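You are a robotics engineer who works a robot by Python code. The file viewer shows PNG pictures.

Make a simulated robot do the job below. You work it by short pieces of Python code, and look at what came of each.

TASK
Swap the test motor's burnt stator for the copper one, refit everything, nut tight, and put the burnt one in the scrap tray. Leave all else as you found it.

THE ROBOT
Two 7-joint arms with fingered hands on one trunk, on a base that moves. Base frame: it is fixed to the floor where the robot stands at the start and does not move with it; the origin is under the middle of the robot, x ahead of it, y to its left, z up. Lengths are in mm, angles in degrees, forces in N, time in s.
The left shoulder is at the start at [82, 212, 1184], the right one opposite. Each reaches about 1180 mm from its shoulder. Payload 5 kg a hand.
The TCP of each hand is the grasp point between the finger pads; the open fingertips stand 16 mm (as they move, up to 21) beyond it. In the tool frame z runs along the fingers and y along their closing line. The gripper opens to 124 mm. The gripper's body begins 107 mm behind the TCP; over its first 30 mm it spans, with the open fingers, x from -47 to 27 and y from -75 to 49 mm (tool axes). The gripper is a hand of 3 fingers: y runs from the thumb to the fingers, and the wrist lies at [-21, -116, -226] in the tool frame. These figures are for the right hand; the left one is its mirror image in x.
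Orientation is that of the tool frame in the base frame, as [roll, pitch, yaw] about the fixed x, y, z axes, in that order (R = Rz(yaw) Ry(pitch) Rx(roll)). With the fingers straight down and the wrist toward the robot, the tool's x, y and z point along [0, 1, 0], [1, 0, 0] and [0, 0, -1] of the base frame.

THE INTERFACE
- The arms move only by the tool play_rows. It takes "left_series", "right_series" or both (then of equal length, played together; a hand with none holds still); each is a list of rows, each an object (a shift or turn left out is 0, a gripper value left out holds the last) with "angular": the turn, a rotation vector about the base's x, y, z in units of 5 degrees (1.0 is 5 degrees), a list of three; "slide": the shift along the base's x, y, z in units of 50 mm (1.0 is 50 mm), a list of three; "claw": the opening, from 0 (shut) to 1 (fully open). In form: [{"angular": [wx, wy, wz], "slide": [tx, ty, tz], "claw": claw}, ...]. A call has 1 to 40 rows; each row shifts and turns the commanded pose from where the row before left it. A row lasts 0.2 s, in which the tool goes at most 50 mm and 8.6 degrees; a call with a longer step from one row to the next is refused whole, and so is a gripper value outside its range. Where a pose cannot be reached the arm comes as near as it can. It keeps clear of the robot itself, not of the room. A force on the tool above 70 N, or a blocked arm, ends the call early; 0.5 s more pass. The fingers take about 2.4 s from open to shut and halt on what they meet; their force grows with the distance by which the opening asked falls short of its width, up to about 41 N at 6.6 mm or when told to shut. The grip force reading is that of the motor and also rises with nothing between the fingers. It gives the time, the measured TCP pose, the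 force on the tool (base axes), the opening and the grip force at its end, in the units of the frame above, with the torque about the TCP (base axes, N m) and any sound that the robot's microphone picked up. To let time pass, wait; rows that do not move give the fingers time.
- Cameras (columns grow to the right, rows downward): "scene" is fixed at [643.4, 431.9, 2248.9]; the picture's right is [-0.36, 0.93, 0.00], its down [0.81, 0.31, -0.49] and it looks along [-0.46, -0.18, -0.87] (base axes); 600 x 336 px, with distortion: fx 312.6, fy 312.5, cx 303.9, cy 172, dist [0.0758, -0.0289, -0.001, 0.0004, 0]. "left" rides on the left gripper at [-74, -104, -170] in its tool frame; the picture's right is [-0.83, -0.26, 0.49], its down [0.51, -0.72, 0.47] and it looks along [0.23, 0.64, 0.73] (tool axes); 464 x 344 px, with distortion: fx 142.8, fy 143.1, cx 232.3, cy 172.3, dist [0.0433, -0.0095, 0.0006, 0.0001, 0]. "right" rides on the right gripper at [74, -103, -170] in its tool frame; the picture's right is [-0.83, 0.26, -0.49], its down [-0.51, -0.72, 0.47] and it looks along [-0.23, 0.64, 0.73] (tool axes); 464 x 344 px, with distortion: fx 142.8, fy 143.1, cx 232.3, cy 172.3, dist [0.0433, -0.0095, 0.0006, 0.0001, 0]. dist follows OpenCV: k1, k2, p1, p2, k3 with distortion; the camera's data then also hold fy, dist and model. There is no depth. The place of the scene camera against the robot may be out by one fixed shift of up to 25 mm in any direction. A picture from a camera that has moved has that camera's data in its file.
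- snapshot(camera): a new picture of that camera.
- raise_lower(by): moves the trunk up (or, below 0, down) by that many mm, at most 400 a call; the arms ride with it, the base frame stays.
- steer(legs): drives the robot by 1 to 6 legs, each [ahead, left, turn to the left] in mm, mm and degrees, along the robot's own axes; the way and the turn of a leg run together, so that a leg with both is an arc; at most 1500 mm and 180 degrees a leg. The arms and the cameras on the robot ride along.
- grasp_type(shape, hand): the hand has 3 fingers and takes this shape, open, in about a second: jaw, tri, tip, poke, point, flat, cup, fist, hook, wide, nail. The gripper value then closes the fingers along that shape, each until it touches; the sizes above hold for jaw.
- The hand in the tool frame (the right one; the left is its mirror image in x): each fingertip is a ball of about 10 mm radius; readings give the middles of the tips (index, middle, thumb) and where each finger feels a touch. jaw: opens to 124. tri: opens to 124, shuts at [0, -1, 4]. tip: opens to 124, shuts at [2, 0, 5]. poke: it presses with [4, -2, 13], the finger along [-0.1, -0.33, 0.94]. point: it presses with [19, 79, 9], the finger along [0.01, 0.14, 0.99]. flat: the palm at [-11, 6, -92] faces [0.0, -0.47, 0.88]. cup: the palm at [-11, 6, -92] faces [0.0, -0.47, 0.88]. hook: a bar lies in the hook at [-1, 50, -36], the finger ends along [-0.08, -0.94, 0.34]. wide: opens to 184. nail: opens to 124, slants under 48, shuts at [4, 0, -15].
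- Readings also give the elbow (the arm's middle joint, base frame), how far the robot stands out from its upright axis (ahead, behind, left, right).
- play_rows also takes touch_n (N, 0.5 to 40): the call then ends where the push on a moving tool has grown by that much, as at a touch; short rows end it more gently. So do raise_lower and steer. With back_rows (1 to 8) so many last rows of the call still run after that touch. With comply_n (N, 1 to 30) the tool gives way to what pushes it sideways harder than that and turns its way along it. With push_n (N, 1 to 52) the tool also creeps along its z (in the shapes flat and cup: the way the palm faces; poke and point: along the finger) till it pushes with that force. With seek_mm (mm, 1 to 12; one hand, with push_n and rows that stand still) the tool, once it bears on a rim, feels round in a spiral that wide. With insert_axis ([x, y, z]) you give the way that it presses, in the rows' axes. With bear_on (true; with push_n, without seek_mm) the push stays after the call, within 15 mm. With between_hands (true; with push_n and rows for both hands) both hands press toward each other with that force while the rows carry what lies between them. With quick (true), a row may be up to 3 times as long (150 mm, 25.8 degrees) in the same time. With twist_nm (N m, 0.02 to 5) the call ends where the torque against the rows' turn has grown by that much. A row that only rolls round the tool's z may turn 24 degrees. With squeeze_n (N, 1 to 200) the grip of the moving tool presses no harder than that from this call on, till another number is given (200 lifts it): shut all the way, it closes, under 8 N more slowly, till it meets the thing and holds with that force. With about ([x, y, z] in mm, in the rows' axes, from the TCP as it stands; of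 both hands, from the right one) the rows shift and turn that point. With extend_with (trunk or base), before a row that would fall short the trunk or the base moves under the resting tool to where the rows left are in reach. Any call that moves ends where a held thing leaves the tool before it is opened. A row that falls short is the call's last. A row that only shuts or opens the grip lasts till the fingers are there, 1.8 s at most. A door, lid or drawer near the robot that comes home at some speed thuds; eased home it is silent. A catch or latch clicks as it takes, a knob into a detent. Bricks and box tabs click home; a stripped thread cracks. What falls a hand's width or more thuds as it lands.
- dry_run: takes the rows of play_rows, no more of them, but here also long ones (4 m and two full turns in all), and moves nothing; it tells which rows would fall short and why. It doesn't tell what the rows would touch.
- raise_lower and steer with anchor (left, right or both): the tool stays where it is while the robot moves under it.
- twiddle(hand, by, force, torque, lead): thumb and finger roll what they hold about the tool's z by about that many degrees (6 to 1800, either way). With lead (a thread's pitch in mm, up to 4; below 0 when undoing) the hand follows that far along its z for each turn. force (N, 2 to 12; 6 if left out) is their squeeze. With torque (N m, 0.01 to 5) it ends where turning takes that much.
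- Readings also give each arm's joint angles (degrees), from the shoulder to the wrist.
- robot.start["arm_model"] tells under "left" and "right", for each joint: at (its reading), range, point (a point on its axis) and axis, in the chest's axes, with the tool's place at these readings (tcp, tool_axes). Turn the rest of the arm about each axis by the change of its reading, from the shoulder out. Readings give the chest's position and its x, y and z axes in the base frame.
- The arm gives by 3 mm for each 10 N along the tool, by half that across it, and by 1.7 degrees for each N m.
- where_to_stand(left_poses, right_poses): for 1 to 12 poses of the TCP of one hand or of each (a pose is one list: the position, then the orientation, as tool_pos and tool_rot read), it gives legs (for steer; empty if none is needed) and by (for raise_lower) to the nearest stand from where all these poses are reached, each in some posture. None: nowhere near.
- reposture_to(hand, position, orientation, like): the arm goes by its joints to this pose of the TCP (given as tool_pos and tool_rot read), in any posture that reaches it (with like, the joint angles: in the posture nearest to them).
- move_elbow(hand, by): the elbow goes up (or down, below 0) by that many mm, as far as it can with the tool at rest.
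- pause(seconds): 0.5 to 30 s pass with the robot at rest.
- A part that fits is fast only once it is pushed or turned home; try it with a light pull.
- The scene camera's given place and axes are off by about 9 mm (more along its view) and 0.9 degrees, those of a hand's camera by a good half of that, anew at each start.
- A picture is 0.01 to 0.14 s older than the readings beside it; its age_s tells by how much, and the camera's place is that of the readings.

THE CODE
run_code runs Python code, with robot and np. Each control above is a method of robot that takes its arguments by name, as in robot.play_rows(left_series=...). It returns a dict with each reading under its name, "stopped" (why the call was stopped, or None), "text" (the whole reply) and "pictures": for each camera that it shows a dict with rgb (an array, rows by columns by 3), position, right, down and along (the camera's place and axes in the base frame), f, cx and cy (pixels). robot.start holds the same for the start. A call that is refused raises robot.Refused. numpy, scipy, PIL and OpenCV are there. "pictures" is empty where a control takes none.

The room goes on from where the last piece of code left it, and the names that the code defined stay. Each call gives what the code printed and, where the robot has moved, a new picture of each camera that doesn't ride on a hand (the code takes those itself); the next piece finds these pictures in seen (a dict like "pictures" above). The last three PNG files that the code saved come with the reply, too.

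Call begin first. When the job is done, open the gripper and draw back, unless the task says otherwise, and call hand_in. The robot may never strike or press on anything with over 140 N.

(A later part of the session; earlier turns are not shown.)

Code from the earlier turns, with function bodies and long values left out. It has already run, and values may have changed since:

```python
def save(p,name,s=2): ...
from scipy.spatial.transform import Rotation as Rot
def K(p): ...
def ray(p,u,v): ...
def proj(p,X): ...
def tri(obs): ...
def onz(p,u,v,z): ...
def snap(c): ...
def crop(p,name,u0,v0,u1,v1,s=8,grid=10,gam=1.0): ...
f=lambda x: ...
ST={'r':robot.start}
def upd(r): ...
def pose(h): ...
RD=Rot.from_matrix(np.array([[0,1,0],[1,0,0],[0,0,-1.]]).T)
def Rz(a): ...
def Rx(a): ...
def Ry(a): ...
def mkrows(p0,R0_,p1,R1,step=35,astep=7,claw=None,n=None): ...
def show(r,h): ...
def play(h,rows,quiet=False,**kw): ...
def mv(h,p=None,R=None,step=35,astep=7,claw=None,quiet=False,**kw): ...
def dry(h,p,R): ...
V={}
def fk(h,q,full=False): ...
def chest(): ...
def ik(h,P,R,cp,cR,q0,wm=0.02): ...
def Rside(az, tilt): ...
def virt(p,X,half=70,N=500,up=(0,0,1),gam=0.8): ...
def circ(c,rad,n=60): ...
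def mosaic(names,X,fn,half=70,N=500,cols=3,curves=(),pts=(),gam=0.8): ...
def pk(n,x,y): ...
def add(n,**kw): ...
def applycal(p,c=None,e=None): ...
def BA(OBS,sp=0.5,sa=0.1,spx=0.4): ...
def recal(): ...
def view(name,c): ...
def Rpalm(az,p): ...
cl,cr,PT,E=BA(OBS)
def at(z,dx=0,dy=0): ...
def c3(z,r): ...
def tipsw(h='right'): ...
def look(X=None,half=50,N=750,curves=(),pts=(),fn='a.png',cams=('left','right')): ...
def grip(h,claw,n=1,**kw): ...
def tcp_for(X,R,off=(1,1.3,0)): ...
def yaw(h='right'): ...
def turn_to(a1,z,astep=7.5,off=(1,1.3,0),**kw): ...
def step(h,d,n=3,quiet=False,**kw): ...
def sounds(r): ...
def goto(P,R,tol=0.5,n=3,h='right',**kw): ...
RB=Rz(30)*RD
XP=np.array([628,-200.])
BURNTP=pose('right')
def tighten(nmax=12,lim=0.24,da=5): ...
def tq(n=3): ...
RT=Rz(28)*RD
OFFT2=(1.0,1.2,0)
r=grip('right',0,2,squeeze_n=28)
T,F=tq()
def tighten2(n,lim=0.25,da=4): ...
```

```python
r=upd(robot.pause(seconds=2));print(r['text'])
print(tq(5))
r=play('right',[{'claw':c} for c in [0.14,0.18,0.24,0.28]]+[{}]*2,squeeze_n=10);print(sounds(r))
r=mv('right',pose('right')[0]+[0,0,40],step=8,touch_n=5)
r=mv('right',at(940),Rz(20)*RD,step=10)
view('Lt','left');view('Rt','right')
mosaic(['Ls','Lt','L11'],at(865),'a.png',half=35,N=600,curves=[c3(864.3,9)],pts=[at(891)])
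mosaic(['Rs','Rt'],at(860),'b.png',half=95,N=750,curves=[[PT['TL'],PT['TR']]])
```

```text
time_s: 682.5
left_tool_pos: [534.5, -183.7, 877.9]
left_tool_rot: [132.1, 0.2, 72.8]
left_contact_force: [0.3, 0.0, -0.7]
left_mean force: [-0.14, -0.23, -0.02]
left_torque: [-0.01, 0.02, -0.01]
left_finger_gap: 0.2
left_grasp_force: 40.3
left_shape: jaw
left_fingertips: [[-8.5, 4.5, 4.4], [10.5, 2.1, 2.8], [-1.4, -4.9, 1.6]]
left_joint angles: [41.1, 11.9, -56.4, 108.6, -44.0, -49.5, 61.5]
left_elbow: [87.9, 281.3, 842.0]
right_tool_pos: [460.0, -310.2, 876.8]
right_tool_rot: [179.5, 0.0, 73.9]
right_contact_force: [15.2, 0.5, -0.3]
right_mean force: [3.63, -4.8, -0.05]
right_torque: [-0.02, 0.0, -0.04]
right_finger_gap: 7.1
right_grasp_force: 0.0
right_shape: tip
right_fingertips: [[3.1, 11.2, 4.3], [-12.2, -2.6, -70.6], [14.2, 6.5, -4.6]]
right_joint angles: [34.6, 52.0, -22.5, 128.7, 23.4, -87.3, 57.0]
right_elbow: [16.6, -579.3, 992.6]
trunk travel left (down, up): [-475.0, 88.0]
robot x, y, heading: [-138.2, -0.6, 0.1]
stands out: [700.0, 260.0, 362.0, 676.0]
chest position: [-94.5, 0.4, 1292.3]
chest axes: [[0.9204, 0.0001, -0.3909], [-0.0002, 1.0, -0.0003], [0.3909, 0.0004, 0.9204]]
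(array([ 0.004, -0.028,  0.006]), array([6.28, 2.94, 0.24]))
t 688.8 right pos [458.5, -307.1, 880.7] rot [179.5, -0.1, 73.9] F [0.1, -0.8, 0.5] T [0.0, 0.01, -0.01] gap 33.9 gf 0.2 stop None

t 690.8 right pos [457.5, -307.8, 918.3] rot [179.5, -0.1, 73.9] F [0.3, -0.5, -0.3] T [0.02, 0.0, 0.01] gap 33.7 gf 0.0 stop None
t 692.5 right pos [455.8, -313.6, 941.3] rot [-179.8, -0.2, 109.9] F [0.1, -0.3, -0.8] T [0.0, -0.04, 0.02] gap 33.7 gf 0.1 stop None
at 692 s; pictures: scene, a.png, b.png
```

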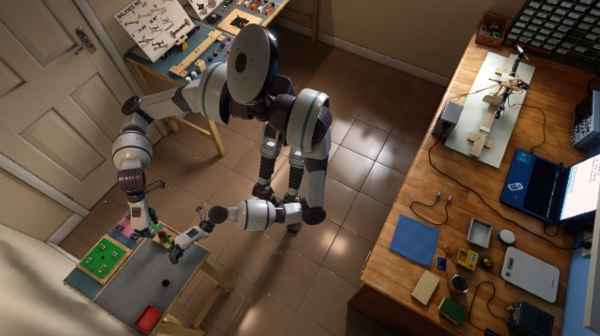

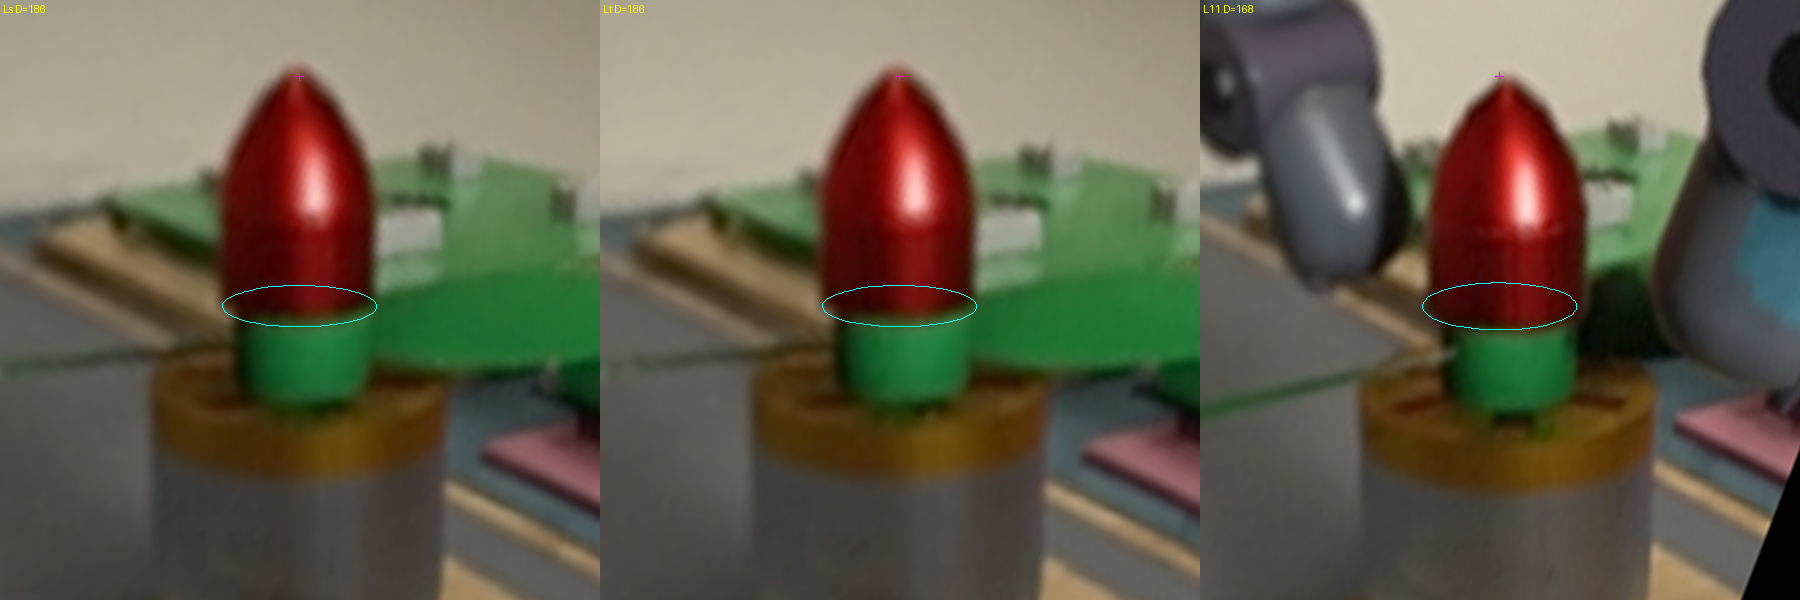

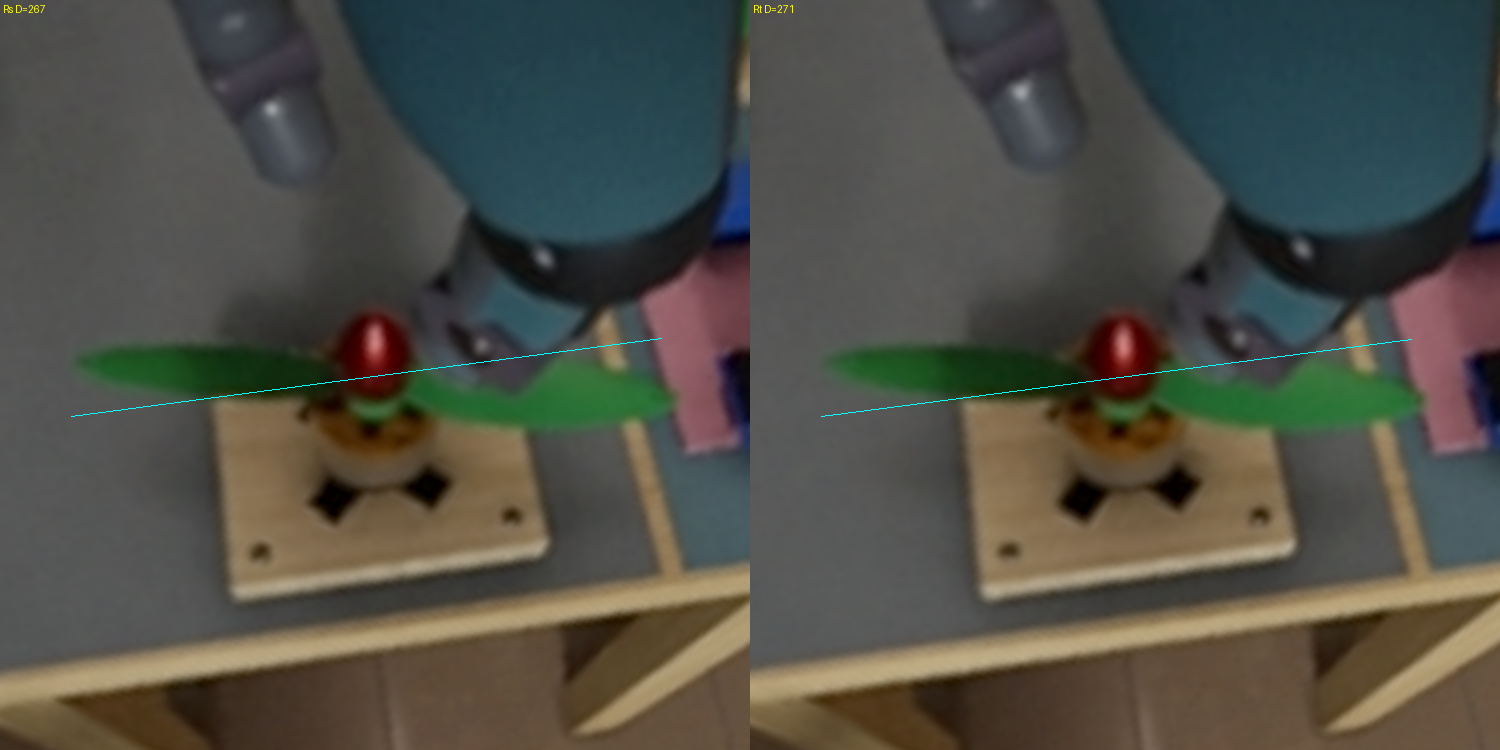

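```python
r=mv('right',[470,-400,1010],Rz(45)*RD,step=25)
tp,tR=V['L7']['tp'],V['L7']['tR']
r=mv('left',tp,tR,step=8,touch_n=4)
r=goto(tp,tR,h='left',n=2)
view('Lu','left')
mosaic(['L7','Lu'],at(855),'a.png',half=48,N=900,curves=[c3(864.3,9)],pts=[at(891),PT['A'],PT['C']])
def prof(n):
    v=virt(V[n],at(855),48,960,gam=1.0);im=v['im'].astype(float)
    red=im[...,0]-im[...,1]
    m=(red>35)&(im[...,0]>1.8*im[...,1]);m[420:]=False
    rows=np.where(m.sum(1)>60)[0];cx=int(np.where(m[rows[len(rows)//2]])[0].mean())
    col=im[:,cx-25:cx+25].mean(1)
    g=col[:,1]-col[:,0];y1=350+np.argmax(g[350:470]>0)
    y=col[:,0]-col[:,2];y2=520+np.argmax(y[520:650]<y[520:530].mean()/2)
    print(n,'nut60',rows[0],'nut/hub',y1,'ring/steel',y2,'-> mm',(y2-rows[0])/10,(y2-y1)/10)
prof('L7');prof('L8');prof('Lu')
```

```text
t 694.0 right pos [471.0, -399.9, 1011.1] rot [179.4, 0.4, 135.0] F [0.1, -0.4, -0.5] T [-0.01, 0.0, 0.0] gap 33.7 gf 0.1 stop None
t 695.1 left pos [548.8, -175.9, 880.4] rot [132.7, 0.0, 78.3] F [-0.4, -0.5, 0.0] T [0.04, -0.03, 0.0] gap 0.2 gf 40.9 stop None
t 696.4 left pos [547.7, -177.6, 880.0] rot [132.1, 0.0, 78.2] F [0.7, 0.0, 0.2] T [-0.02, -0.01, -0.02] gap 0.2 gf 40.8 stop None
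L7 nut60 132 nut/hub 412 ring/steel 615 -> mm 48.3 20.3
L8 nut60 142 nut/hub 420 ring/steel 632 -> mm 49.0 21.2
Lu nut60 137 nut/hub 417 ring/steel 622 -> mm 48.5 20.5
at 696 s; pictures: scene, a.png
```

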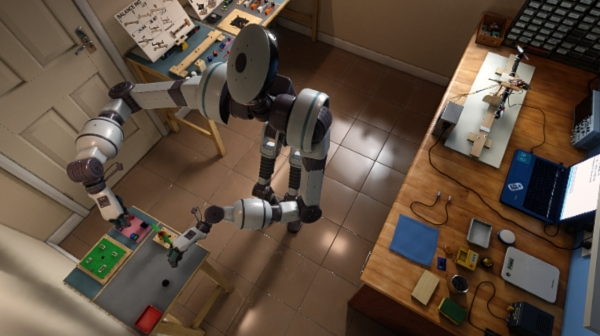

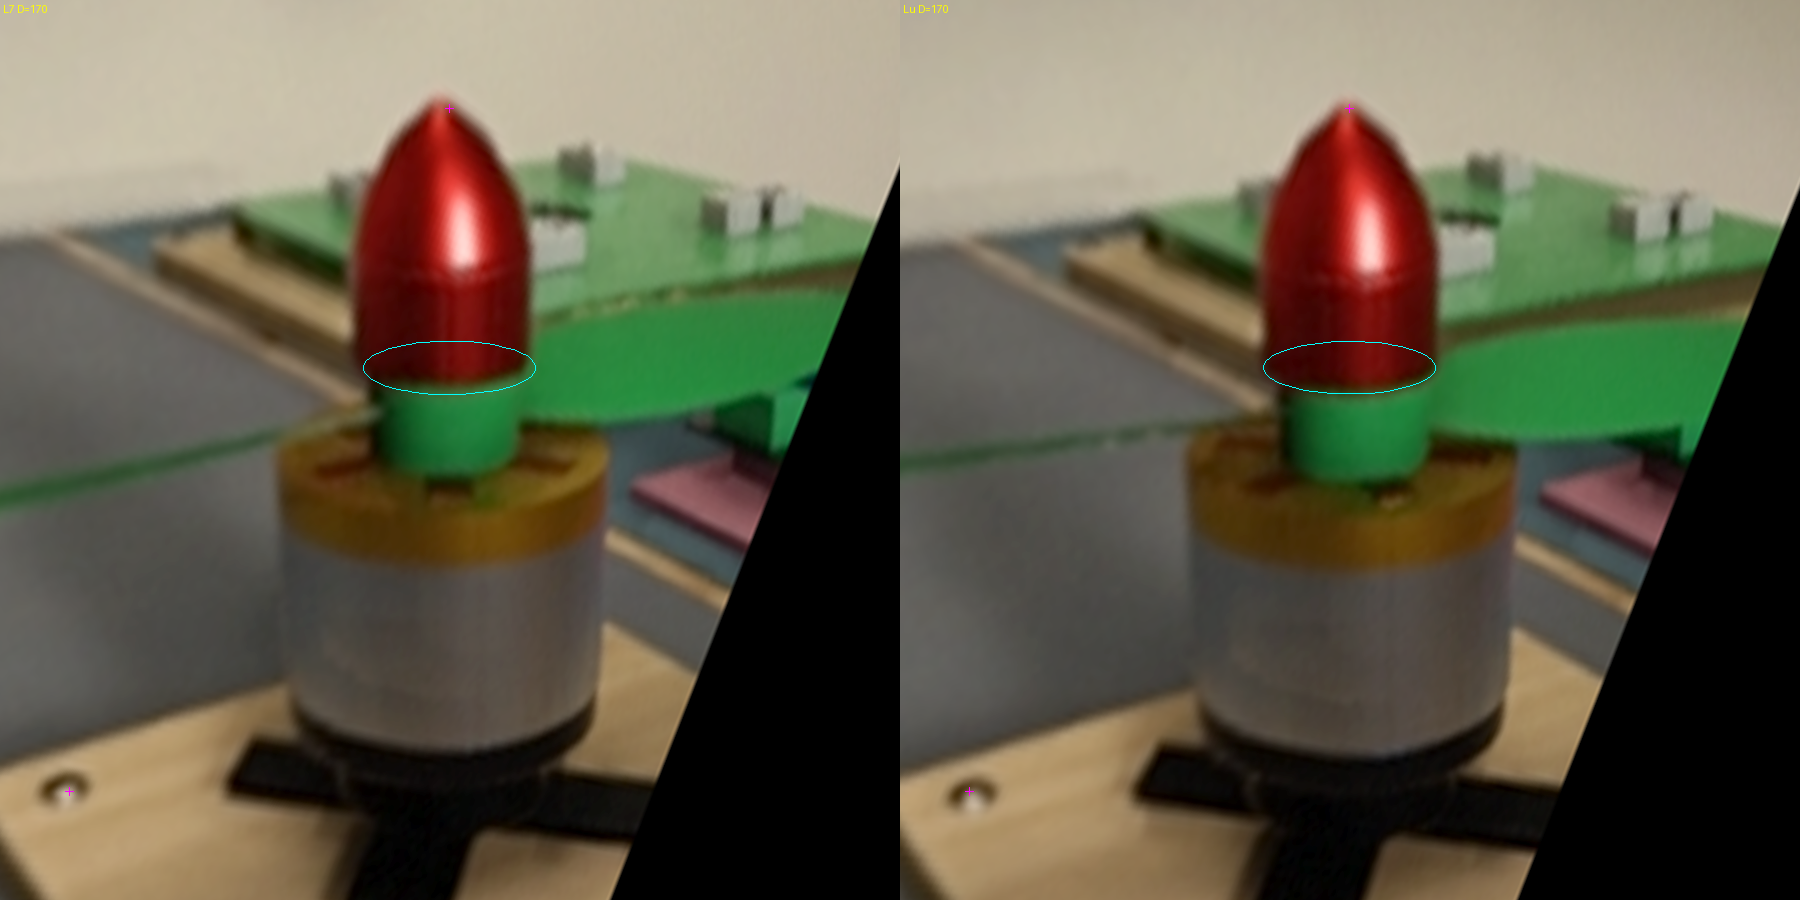

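```python
r=mv('left',pose('left')[0]+[0,30,30],step=20)
r=mv('left',[450,40,930],step=25)
RX=Rz(30)*RD
print(dry('right',[628,-200,900],RX))
r=mv('right',[560,-290,960],RX,step=25)
r=mv('right',[628,-200,900],RX,step=25,claw=0.36);print(r['right_joint angles'],r['right_elbow'])
view('Rv','right');view('Lv','left')
mosaic(['R4','R8','L0','L3','Rv','Lv'],[750,-190,815],'a.png',half=75,N=600)
```

```text
t 697.4 left pos [546.3, -147.2, 910.9] rot [132.2, 0.1, 78.0] F [-0.5, 0.3, -0.2] T [0.04, -0.01, 0.0] gap 0.2 gf 41.2 stop None
t 699.7 left pos [450.6, 38.9, 929.3] rot [132.2, 0.1, 78.3] F [-0.2, -0.1, 0.1] T [0.04, 0.01, 0.01] gap 0.2 gf 40.9 stop None
every row is in reach
right fingertips at the last pose, as now bent (base frame): [[650.0, -185.0, 894.0], [631.0, -214.0, 955.0], [603.0, -215.0, 895.0]]
t 701.5 right pos [559.8, -290.0, 960.0] rot [-179.4, -0.2, 120.2] F [0.1, 0.8, 0.0] T [0.01, -0.01, 0.0] gap 33.7 gf 0.0 stop None
t 703.2 right pos [627.4, -201.4, 898.9] rot [180.0, 0.3, 120.2] F [0.2, -0.2, 0.3] T [0.0, -0.03, -0.03] gap 42.5 gf 0.1 stop None
[60.5, 39.7, -34.8, 101.1, 50.1, -72.2, 5.5] [175.0, -503.4, 1002.7]
at 703 s; pictures: scene, a.png
```

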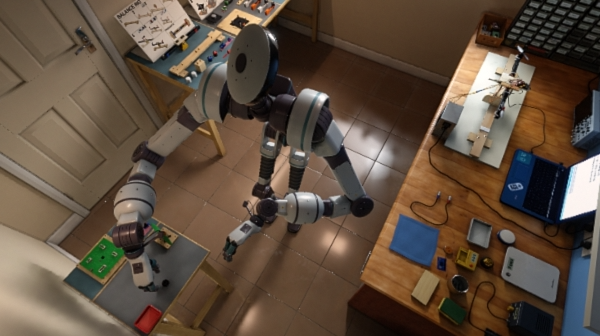

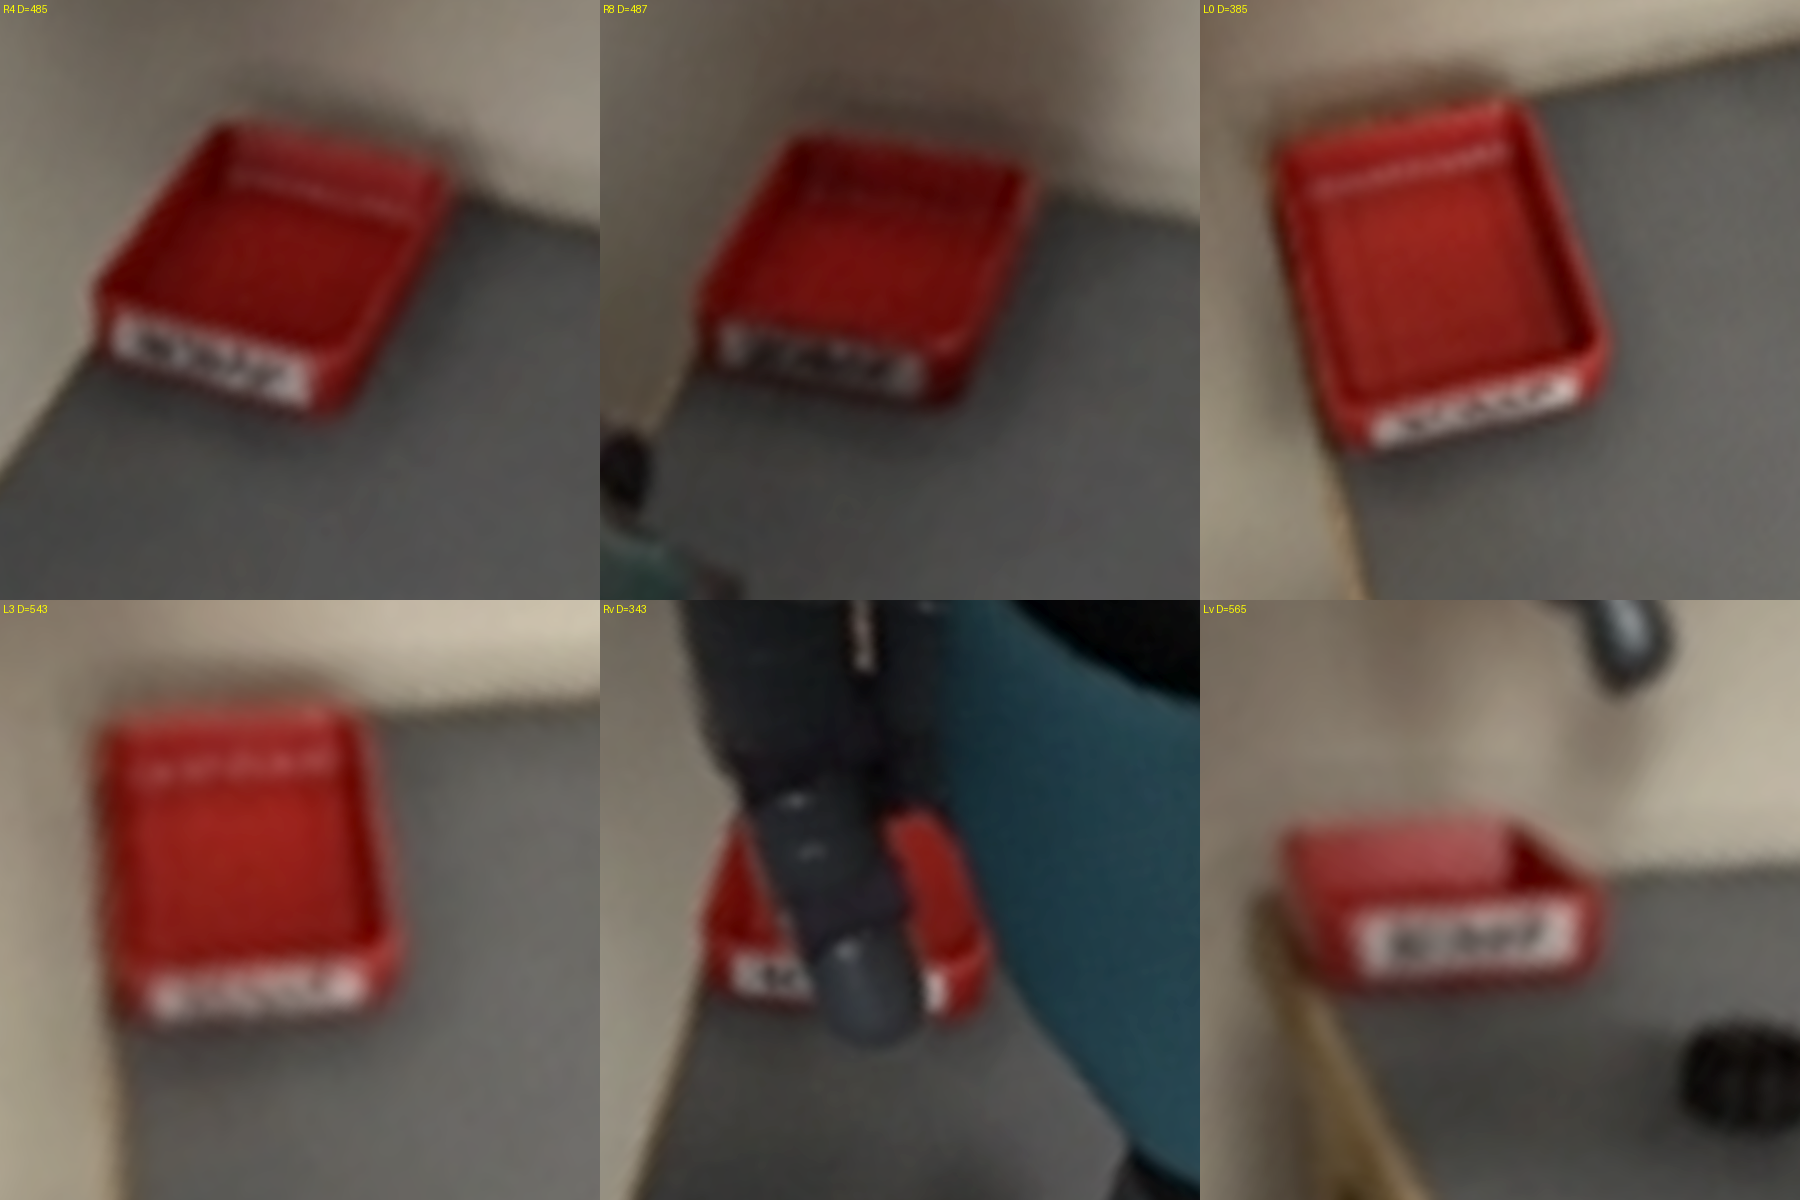

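```python
TRY={}
for nm,o in dict(FL=[('R4',90,297),('R8',695,302),('L0',1335,412),('L3',113,975),('Lv',1322,900)],FR=[('R4',350,352),('R8',968,350),('L0',1610,350),('L3',402,955),('Lv',1605,885)],BL=[('R4',222,120),('R8',797,133),('L0',1270,147),('L3',100,712),('Lv',1280,825)],BR=[('R4',458,160),('R8',1042,155),('L0',1520,92),('L3',358,700),('Lv',1515,812)]).items():
    X,e=tri([pk(*a) for a in o]);TRY[nm]=X;print(nm,X.round(1),e)
TC=np.mean(list(TRY.values()),0);print(TC)
for n,x,y in [('R4',600,237),('L0',1790,48),('L3',590,700),('R4',5,480)]: print('edge',onz(*pk(n,x,y),799).round())
# wall foot (skirting) from the right view R4 and left view L0
for n,u,v in [('R4',325,462),('R4',20,250),('L0',920,668),('L0',480,790)]: print('floor line',onz(V[n],f(u),f(v),0).round())
```

```text
FL [ 732.1 -140.8  822.5] [1.8, 1.5, 0.5, 0.7, 2.8]
FR [ 722.9 -208.4  822.9] [1.2, 1.8, 1.3, 1.1, 1.7]
BL [ 814.4 -151.8  821.8] [1.5, 1.0, 1.9, 2.7, 1.2]
BR [ 806.9 -218.9  822.6] [0.8, 2.4, 2.3, 0.6, 2.3]
[ 769.08998941 -179.97040689  822.44720814]
edge [ 814. -259.  799.]
edge [ 807. -305.  799.]
edge [ 813. -288.  799.]
edge [ 687. -134.  799.]
floor line [903. 270.   0.]
floor line [1009.  959.    0.]
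floor line [ 820. -136.    0.]
floor line [1031. 1275.    0.]
at 703 s; pictures: none, as the robot has not moved
```

```python
r=mv('right',BURNTP[0]+[0,0,30],RB,step=15,touch_n=4)
r=goto(BURNTP[0]+[0,0,25],RB,n=2)
r=mv('right',BURNTP[0]+[0,0,1.0],RB,step=3,touch_n=2)
P,R=pose('right');print(ST['r']['right_elbow'])
look([*XP,812],half=40,pts=[P+R.apply([1.3,-0.3,0])])
```

```text
t 705.7 right pos [627.6, -197.8, 846.9] rot [179.8, -0.2, 120.0] F [-0.2, -0.2, 0.6] T [-0.01, -0.03, 0.04] gap 42.5 gf 0.2 stop None
t 706.8 right pos [628.2, -198.9, 844.3] rot [-179.7, 0.2, 120.0] F [0.3, -0.5, 0.4] T [-0.04, 0.0, -0.01] gap 42.5 gf 0.1 stop None
t 709.5 right pos [628.5, -197.0, 817.3] rot [179.9, -0.1, 120.0] F [0.1, 0.4, 0.3] T [-0.01, -0.05, 0.01] gap 42.6 gf 0.2 stop stopped in row 9 (right hand): the force on the tool changed by as much as was asked; the commanded pose now lies on the row's line, as far along as the tool got
[155.0, -487.0, 970.6]
at 710 s; pictures: scene, a.png
```

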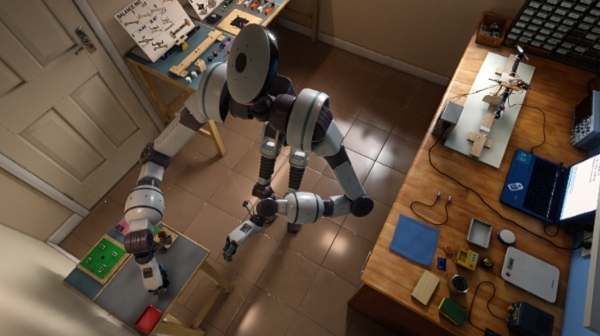

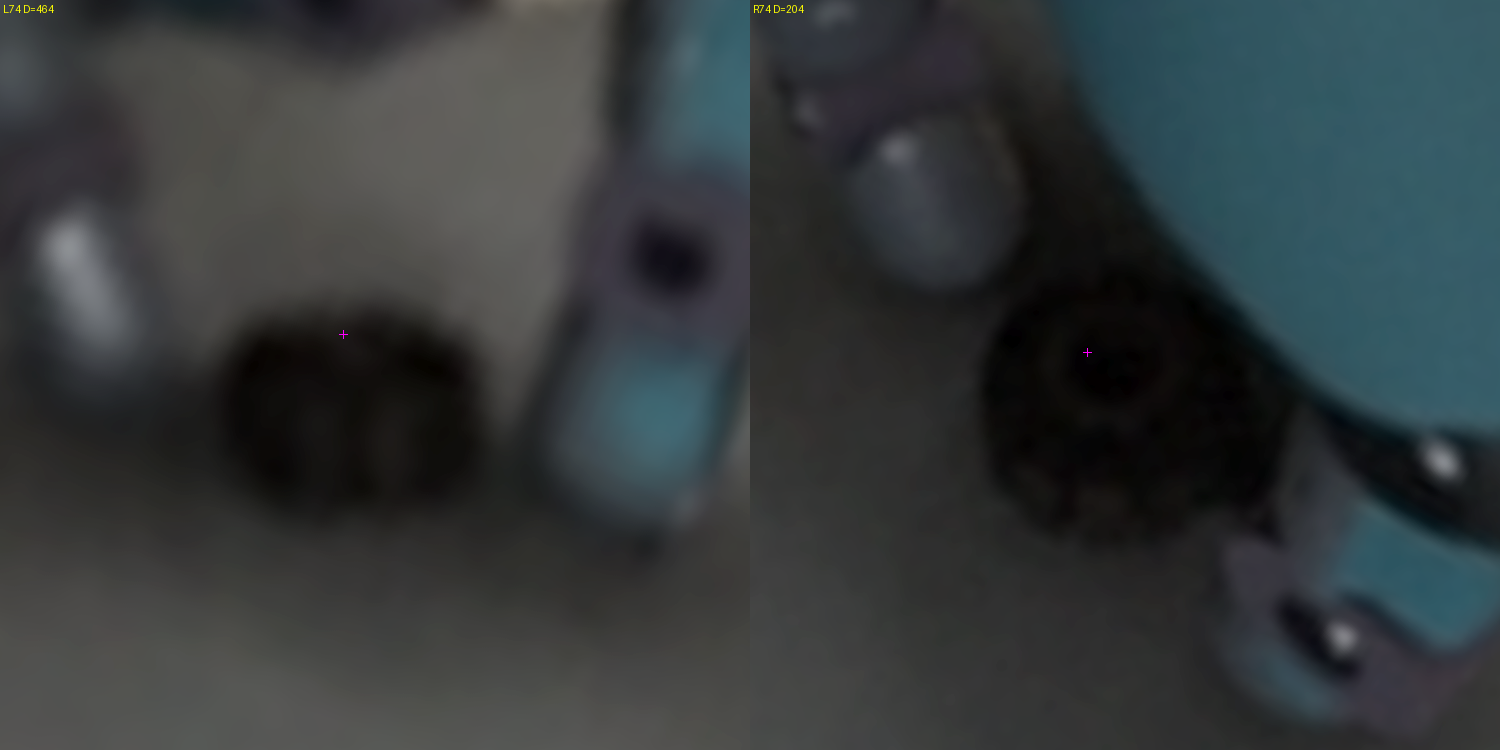

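```python
r=step('right',[-0.3,-2,0.5],2)
r=grip('right',0,3,squeeze_n=12);print(r.get('right_touch'))
r=mv('right',pose('right')[0]+[0,0,12],step=4)
r=mv('right',pose('right')[0]*[1,1,0]+[0,0,885],step=15);print(r.get('right_touch'),r['right_finger_gap'])
wv=np.array([0.136,0.99,0])
RTR=Rot.from_rotvec(-wv*np.radians(20))*Rz(42)*RD
print(RTR.as_matrix().round(2))
SC=np.array([1,0,7.])
def tr(z,x=760,y=-179):return np.array([x,y,z])-RTR.apply(SC)
print(tr(820))
p0,R0_=pose('right')
print(robot.dry_run(right_series=mkrows(p0,R0_,tr(875),RTR)+mkrows(tr(875),RTR,tr(818),RTR))['text'])
for dx in [0,70]:
    cp,cR=chest();cp=cp+[dx,0,0]
    q,e,m=ik('right',tr(818),RTR,cp,cR,np.array(ST['r']['right_joint angles']),wm=0.002);P,R,pts=fk('right',q,True);print(q.round(),round(e,1),round(m),(cp+pts@cR.T)[3:].round())
```

```text
right [626.5, -199.6, 818.3] [179.9, -0.1, 120.0] Fm [0.1, -0.21, -0.11] T [0.01, -0.02, 0.01] gap 43.6 gf 0.1 touch None  
t 712.9 right pos [626.6, -199.5, 818.0] rot [179.8, -0.1, 120.0] F [0.3, -0.6, 1.6] T [0.01, -0.02, 0.02] gap 20.6 gf 12.0 stop None
[[1.5, 12.6, 5.1], None, [0.2, -14.4, 3.8]]
t 714.0 right pos [627.1, -198.7, 829.4] rot [179.9, -0.1, 120.0] F [0.3, 0.6, 0.4] T [-0.02, 0.05, -0.02] gap 20.5 gf 12.0 stop None
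t 715.2 right pos [625.5, -200.0, 884.1] rot [179.9, -0.1, 120.0] F [-0.8, -0.3, -0.1] T [0.01, 0.0, 0.01] gap 20.5 gf 11.9 stop None
[[0.6, 13.5, 4.9], None, [0.3, -13.8, 4.4]] 20.5
[[-0.62  0.7   0.34]
 [ 0.74  0.67 -0.05]
 [-0.26  0.22 -0.94]]
[ 758.25327757 -179.41127007  826.8395773 ]
every row is in reach
right fingertips at the last pose, as now bent (base frame): [[774.0, -165.0, 825.0], [742.0, -188.0, 895.0], [745.0, -195.0, 818.0]]
[ 63.  32. -41.  82.  47. -46. -19.] 0.0 55 [[ 212. -447.  982.]
 [ 351. -403.  977.]
 [ 614. -263. 1017.]
 [ 652. -242.  983.]]
[ 56.  37. -38.  94.  42. -48. -12.] 0.0 50 [[ 232. -481.  966.]
 [ 366. -425.  966.]
 [ 614. -263. 1017.]
 [ 652. -242.  983.]]
at 715 s; pictures: scene
```

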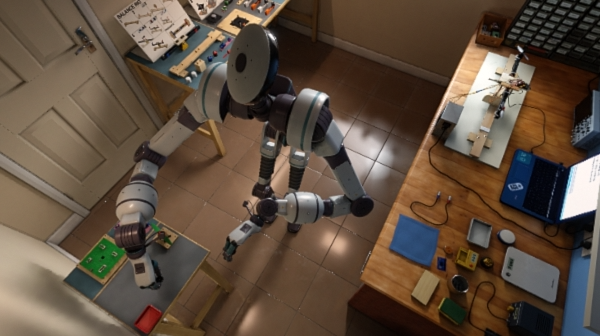

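```python
r=upd(robot.move_elbow(hand='right',by=120));show(r,'right');print(r['right_elbow'])
r=mv('left',[640,10,910],Rpalm(-15,42),step=25)
r=mv('right',tr(880,715,-178),RTR,step=15,astep=5);print(r['right_elbow'])
r=mv('right',tr(862),RTR,step=6,touch_n=3);print(r['right_elbow'],r.get('right_touch'))
rim=[TRY[k_] for k_ in ['FL','FR','BR','BL','FL']]
look([762,-179,835],half=70,curves=[rim],pts=[[760,-179,802]])
```

```text
t 716.7 right pos [625.9, -199.8, 883.9] rot [179.9, -0.1, 120.0] F [-0.7, -0.1, -0.4] T [0.0, 0.0, 0.0] gap 20.5 gf 11.4 stop None
[195.3, -560.5, 1105.6]
t 718.8 left pos [640.7, 11.9, 911.0] rot [132.1, -0.1, 75.2] F [-0.2, 0.5, 0.3] T [-0.03, -0.02, 0.03] gap 0.2 gf 40.6 stop None
t 720.6 right pos [712.5, -179.7, 885.0] rot [166.9, 15.0, 130.3] F [0.1, 0.0, -0.6] T [0.0, 0.01, 0.01] gap 20.5 gf 12.3 stop None
[218.6, -533.2, 1089.4]
t 723.0 right pos [760.9, -179.6, 869.6] rot [166.6, 15.4, 130.3] F [1.2, -0.6, 0.4] T [-0.01, 0.02, -0.01] gap 20.5 gf 11.8 stop None
[248.1, -505.3, 1090.4] [[0.7, 13.9, 5.4], None, [0.1, -14.0, 4.3]]
at 723 s; pictures: scene, a.png
```

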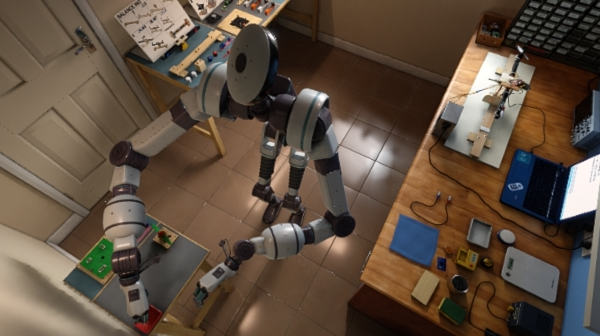

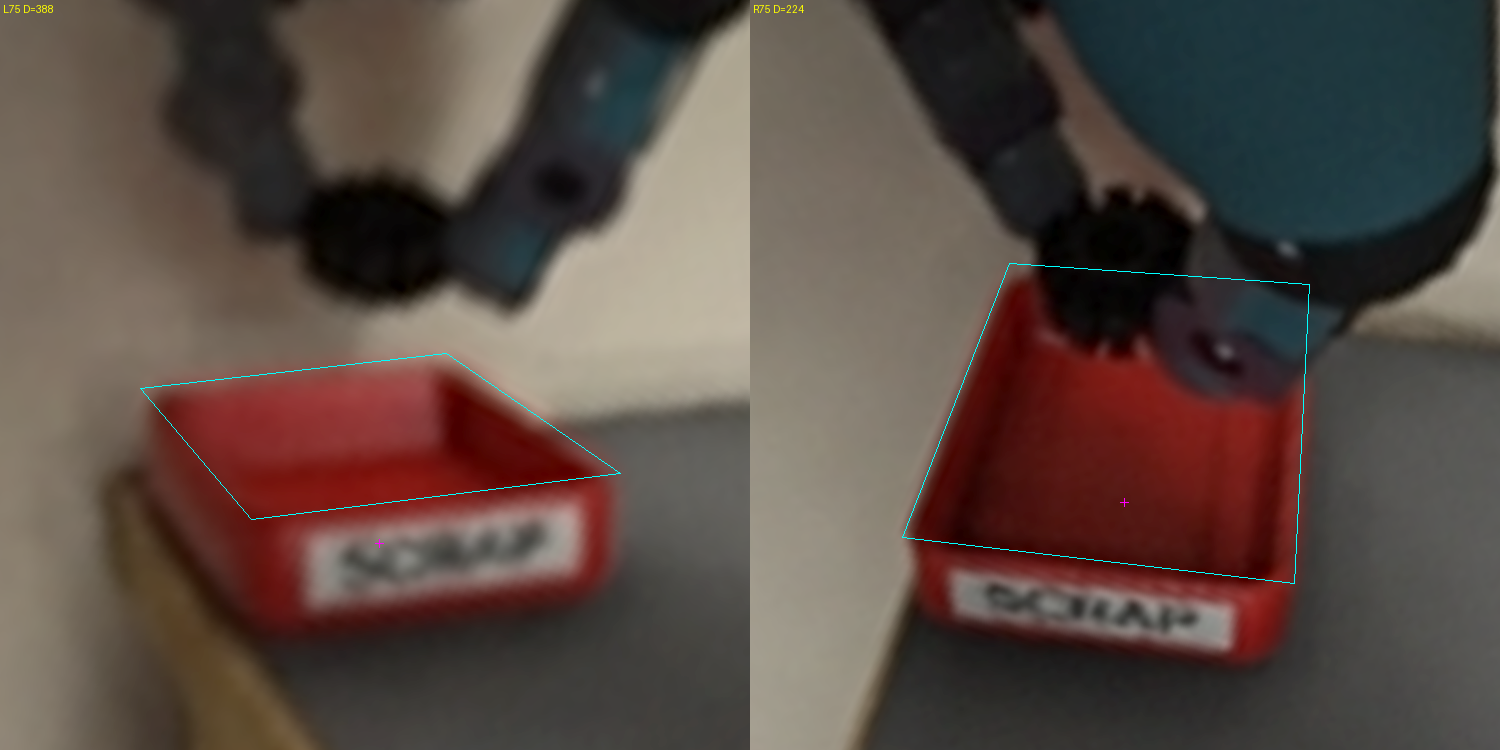

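```python
r=mv('right',tr(840,763,-175),RTR,step=5,touch_n=2.5)
r=mv('right',tr(818,763,-175),RTR,step=2,touch_n=2);print(r.get('right_touch'))
look([762,-179,825],half=60,curves=[rim])
```

```text
t 724.5 right pos [759.2, -174.3, 847.4] rot [166.8, 15.0, 130.3] F [0.4, 0.0, 0.2] T [-0.05, 0.01, 0.04] gap 20.5 gf 12.5 stop None
t 727.6 right pos [760.6, -176.2, 826.7] rot [166.9, 14.9, 129.9] F [-0.3, -0.4, 0.4] T [-0.02, 0.01, -0.02] gap 19.7 gf 12.2 stop stopped in row 12 (right hand): the force on the tool changed by as much as was asked; the commanded pose now lies on the row's line, as far along as the tool got
[[1.6, 13.4, 5.3], None, [0.7, -14.9, 4.9]]
at 728 s; pictures: scene, a.png
```

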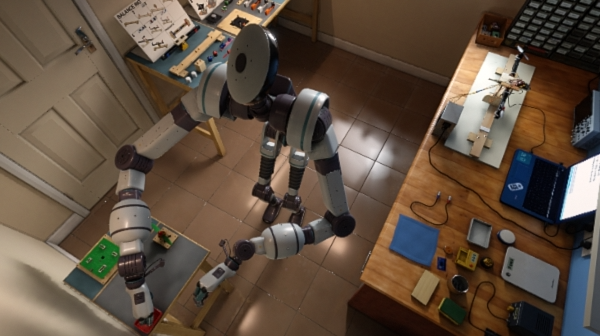

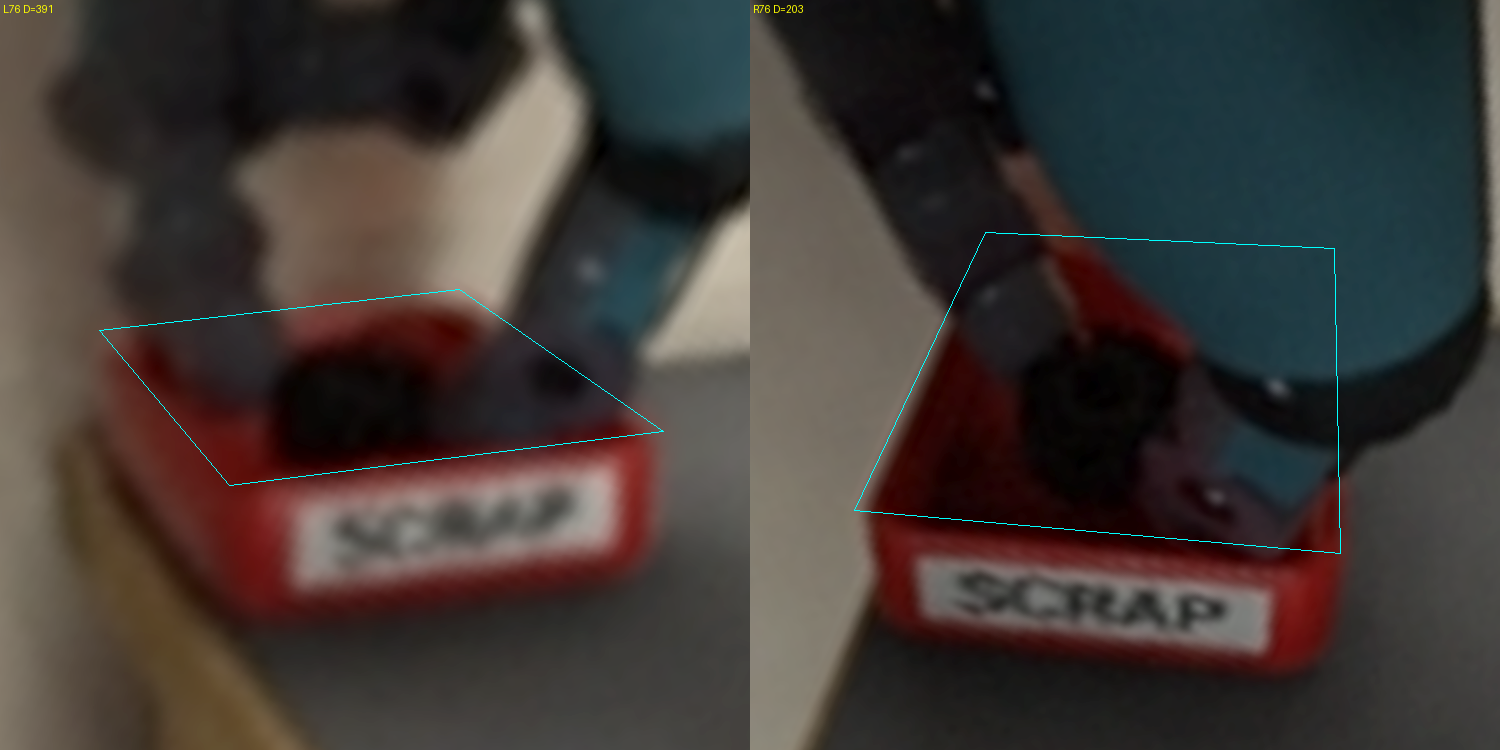

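```python
r=step('right',[1.5,1.5,3],1)
r=play('right',[{'claw':c} for c in [0.2,0.24,0.28]]+[{}]*3);print(sounds(r),r.get('right_touch'))
r=mv('right',pose('right')[0]+[-3,0,30],step=4,touch_n=3)
r=mv('right',pose('right')[0]+[-40,0,50],step=15)
look([762,-179,815],half=65,curves=[rim])
```

```text
right [762.4, -174.1, 829.4] [166.7, 14.9, 129.8] Fm None T [0.02, 0.02, 0.01] gap 19.7 gf 12.2 touch [[1.7, 13.0, 5.2], None, [1.2, -14.5, 4.9]]  
t 730.6 right pos [762.2, -174.3, 829.3] rot [166.7, 14.9, 129.8] F [-1.0, 0.6, 0.8] T [0.01, -0.01, 0.0] gap 31.6 gf 0.1 stop None
 None
t 732.6 right pos [760.4, -176.0, 861.4] rot [166.7, 15.0, 129.8] F [-0.3, 0.4, -0.5] T [0.0, 0.02, -0.04] gap 31.6 gf 0.0 stop None
t 734.1 right pos [717.4, -175.3, 910.9] rot [166.6, 15.1, 129.8] F [0.0, -0.2, 0.0] T [-0.02, -0.01, 0.03] gap 31.6 gf 0.0 stop None
at 734 s; pictures: scene, a.png
```

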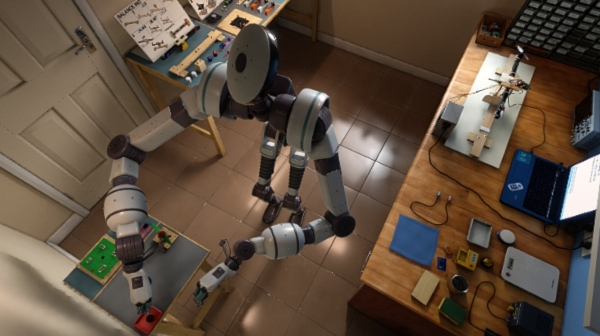

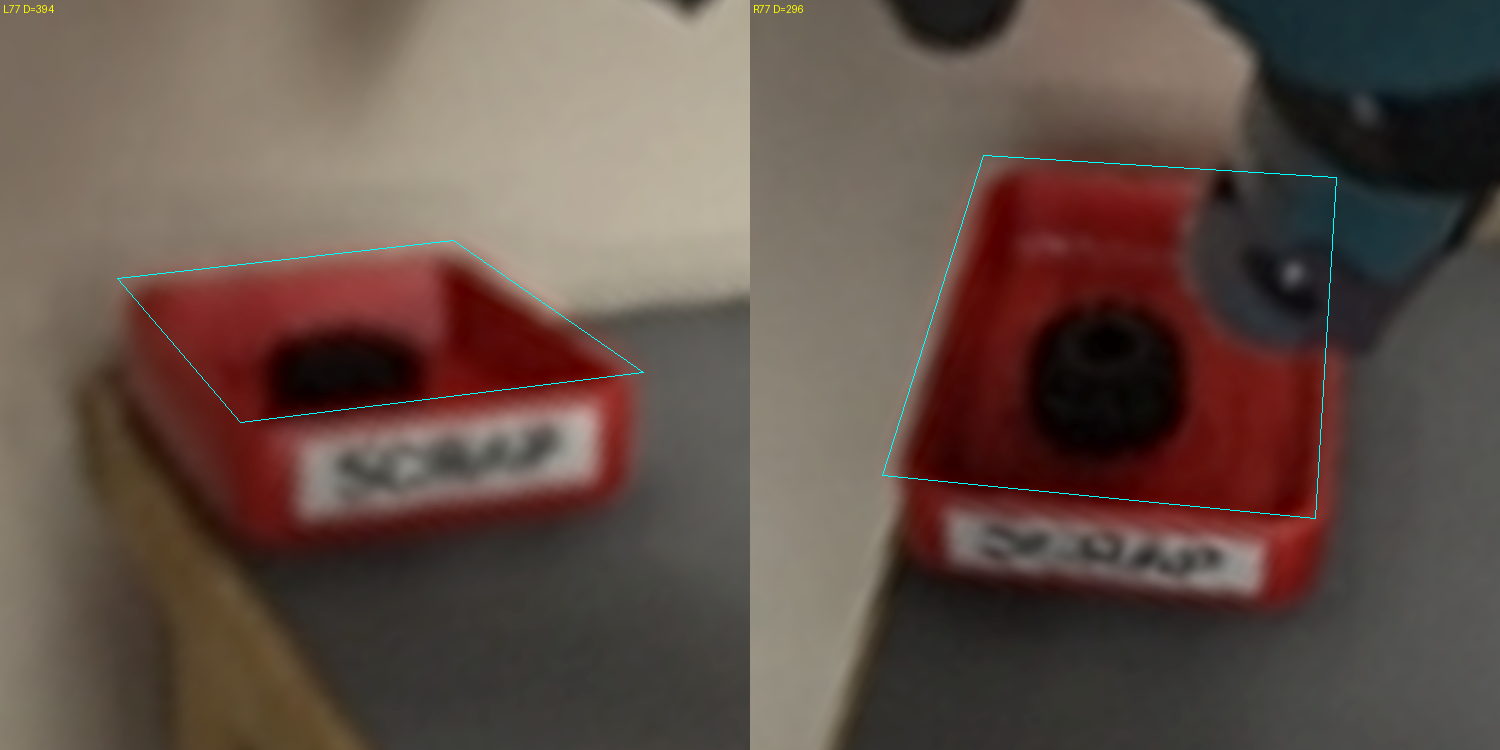

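```python
RT=Rz(15)*RD
r=mv('right',[600,-270,960],Rz(30)*RD,step=25)
r=mv('right',tcp_for(at(950),RT,OFFT2),RT,step=25,claw=0.27);print(r['right_elbow'],r['right_joint angles'])
r=mv('left',[520,-60,905],Rpalm(-17,42),step=25)
r=mv('left',[533,-180,882],Rpalm(-17,42),step=15)
r=mv('right',tcp_for(at(903),RT,OFFT2),RT,step=10)
r=goto(tcp_for(at(900),RT,OFFT2),RT,n=2)
r=mv('right',tcp_for(at(877),RT,OFFT2),RT,step=4,touch_n=3)
r=goto(tcp_for(at(877),RT,OFFT2),RT,n=2,tol=1.0)
r=grip('right',0,2,squeeze_n=10);print(r.get('right_touch'),r['right_fingertips'])
T,F=tq();print(T,pose('right')[1].inv().apply(F))
look(at(875),half=30)
```

```text
t 735.9 right pos [602.8, -268.6, 960.2] rot [179.8, 0.1, 120.2] F [0.5, 0.4, -0.8] T [0.02, 0.02, -0.01] gap 31.6 gf 0.0 stop None
t 737.7 right pos [453.8, -314.5, 948.9] rot [-179.9, 0.1, 104.8] F [-0.2, -0.2, 0.4] T [0.01, -0.03, 0.02] gap 30.8 gf 0.0 stop None
[32.8, -673.7, 1207.2] [68.6, 77.4, -57.3, 128.3, 53.0, -57.4, 41.2]
t 739.5 left pos [519.0, -58.7, 906.2] rot [132.2, 0.1, 73.1] F [-0.5, -0.1, -0.5] T [0.01, -0.04, 0.01] gap 0.2 gf 40.8 stop None
t 741.7 left pos [534.1, -181.9, 879.6] rot [132.1, 0.1, 73.1] F [-0.2, 0.0, -0.3] T [0.01, -0.03, 0.02] gap 0.2 gf 41.0 stop None
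t 743.1 right pos [454.9, -314.9, 902.1] rot [-180.0, 0.0, 104.9] F [-0.1, -0.1, -0.5] T [0.0, 0.02, -0.06] gap 30.8 gf 0.1 stop None
t 744.3 right pos [456.2, -314.9, 899.6] rot [-180.0, 0.0, 104.9] F [-0.1, 0.7, -0.4] T [0.02, -0.04, -0.01] gap 30.8 gf 0.0 stop None
t 746.0 right pos [452.8, -316.1, 878.8] rot [179.9, 0.0, 105.3] F [-0.7, 0.7, -0.3] T [0.02, -0.01, 0.04] gap 30.8 gf 0.0 stop None
t 747.0 right pos [456.6, -315.1, 877.2] rot [179.9, 0.1, 104.9] F [0.0, 0.5, 0.2] T [-0.01, 0.0, -0.01] gap 30.8 gf 0.2 stop None
t 748.9 right pos [456.9, -315.4, 876.9] rot [179.9, 0.1, 104.9] F [1.1, 0.2, -0.3] T [0.0, -0.02, -0.05] gap 11.8 gf 10.1 stop None
[[3.8, 9.2, 4.9], None, [2.0, -10.4, 4.3]] [[2.1, 16.3, 5.0], [-12.6, -5.1, -68.6], [0.2, -17.7, 3.9]]
[-0.01333333 -0.02       -0.05      ] [-1.0974852   0.88170052 -0.42988032]
at 750 s; pictures: scene, a.png
```

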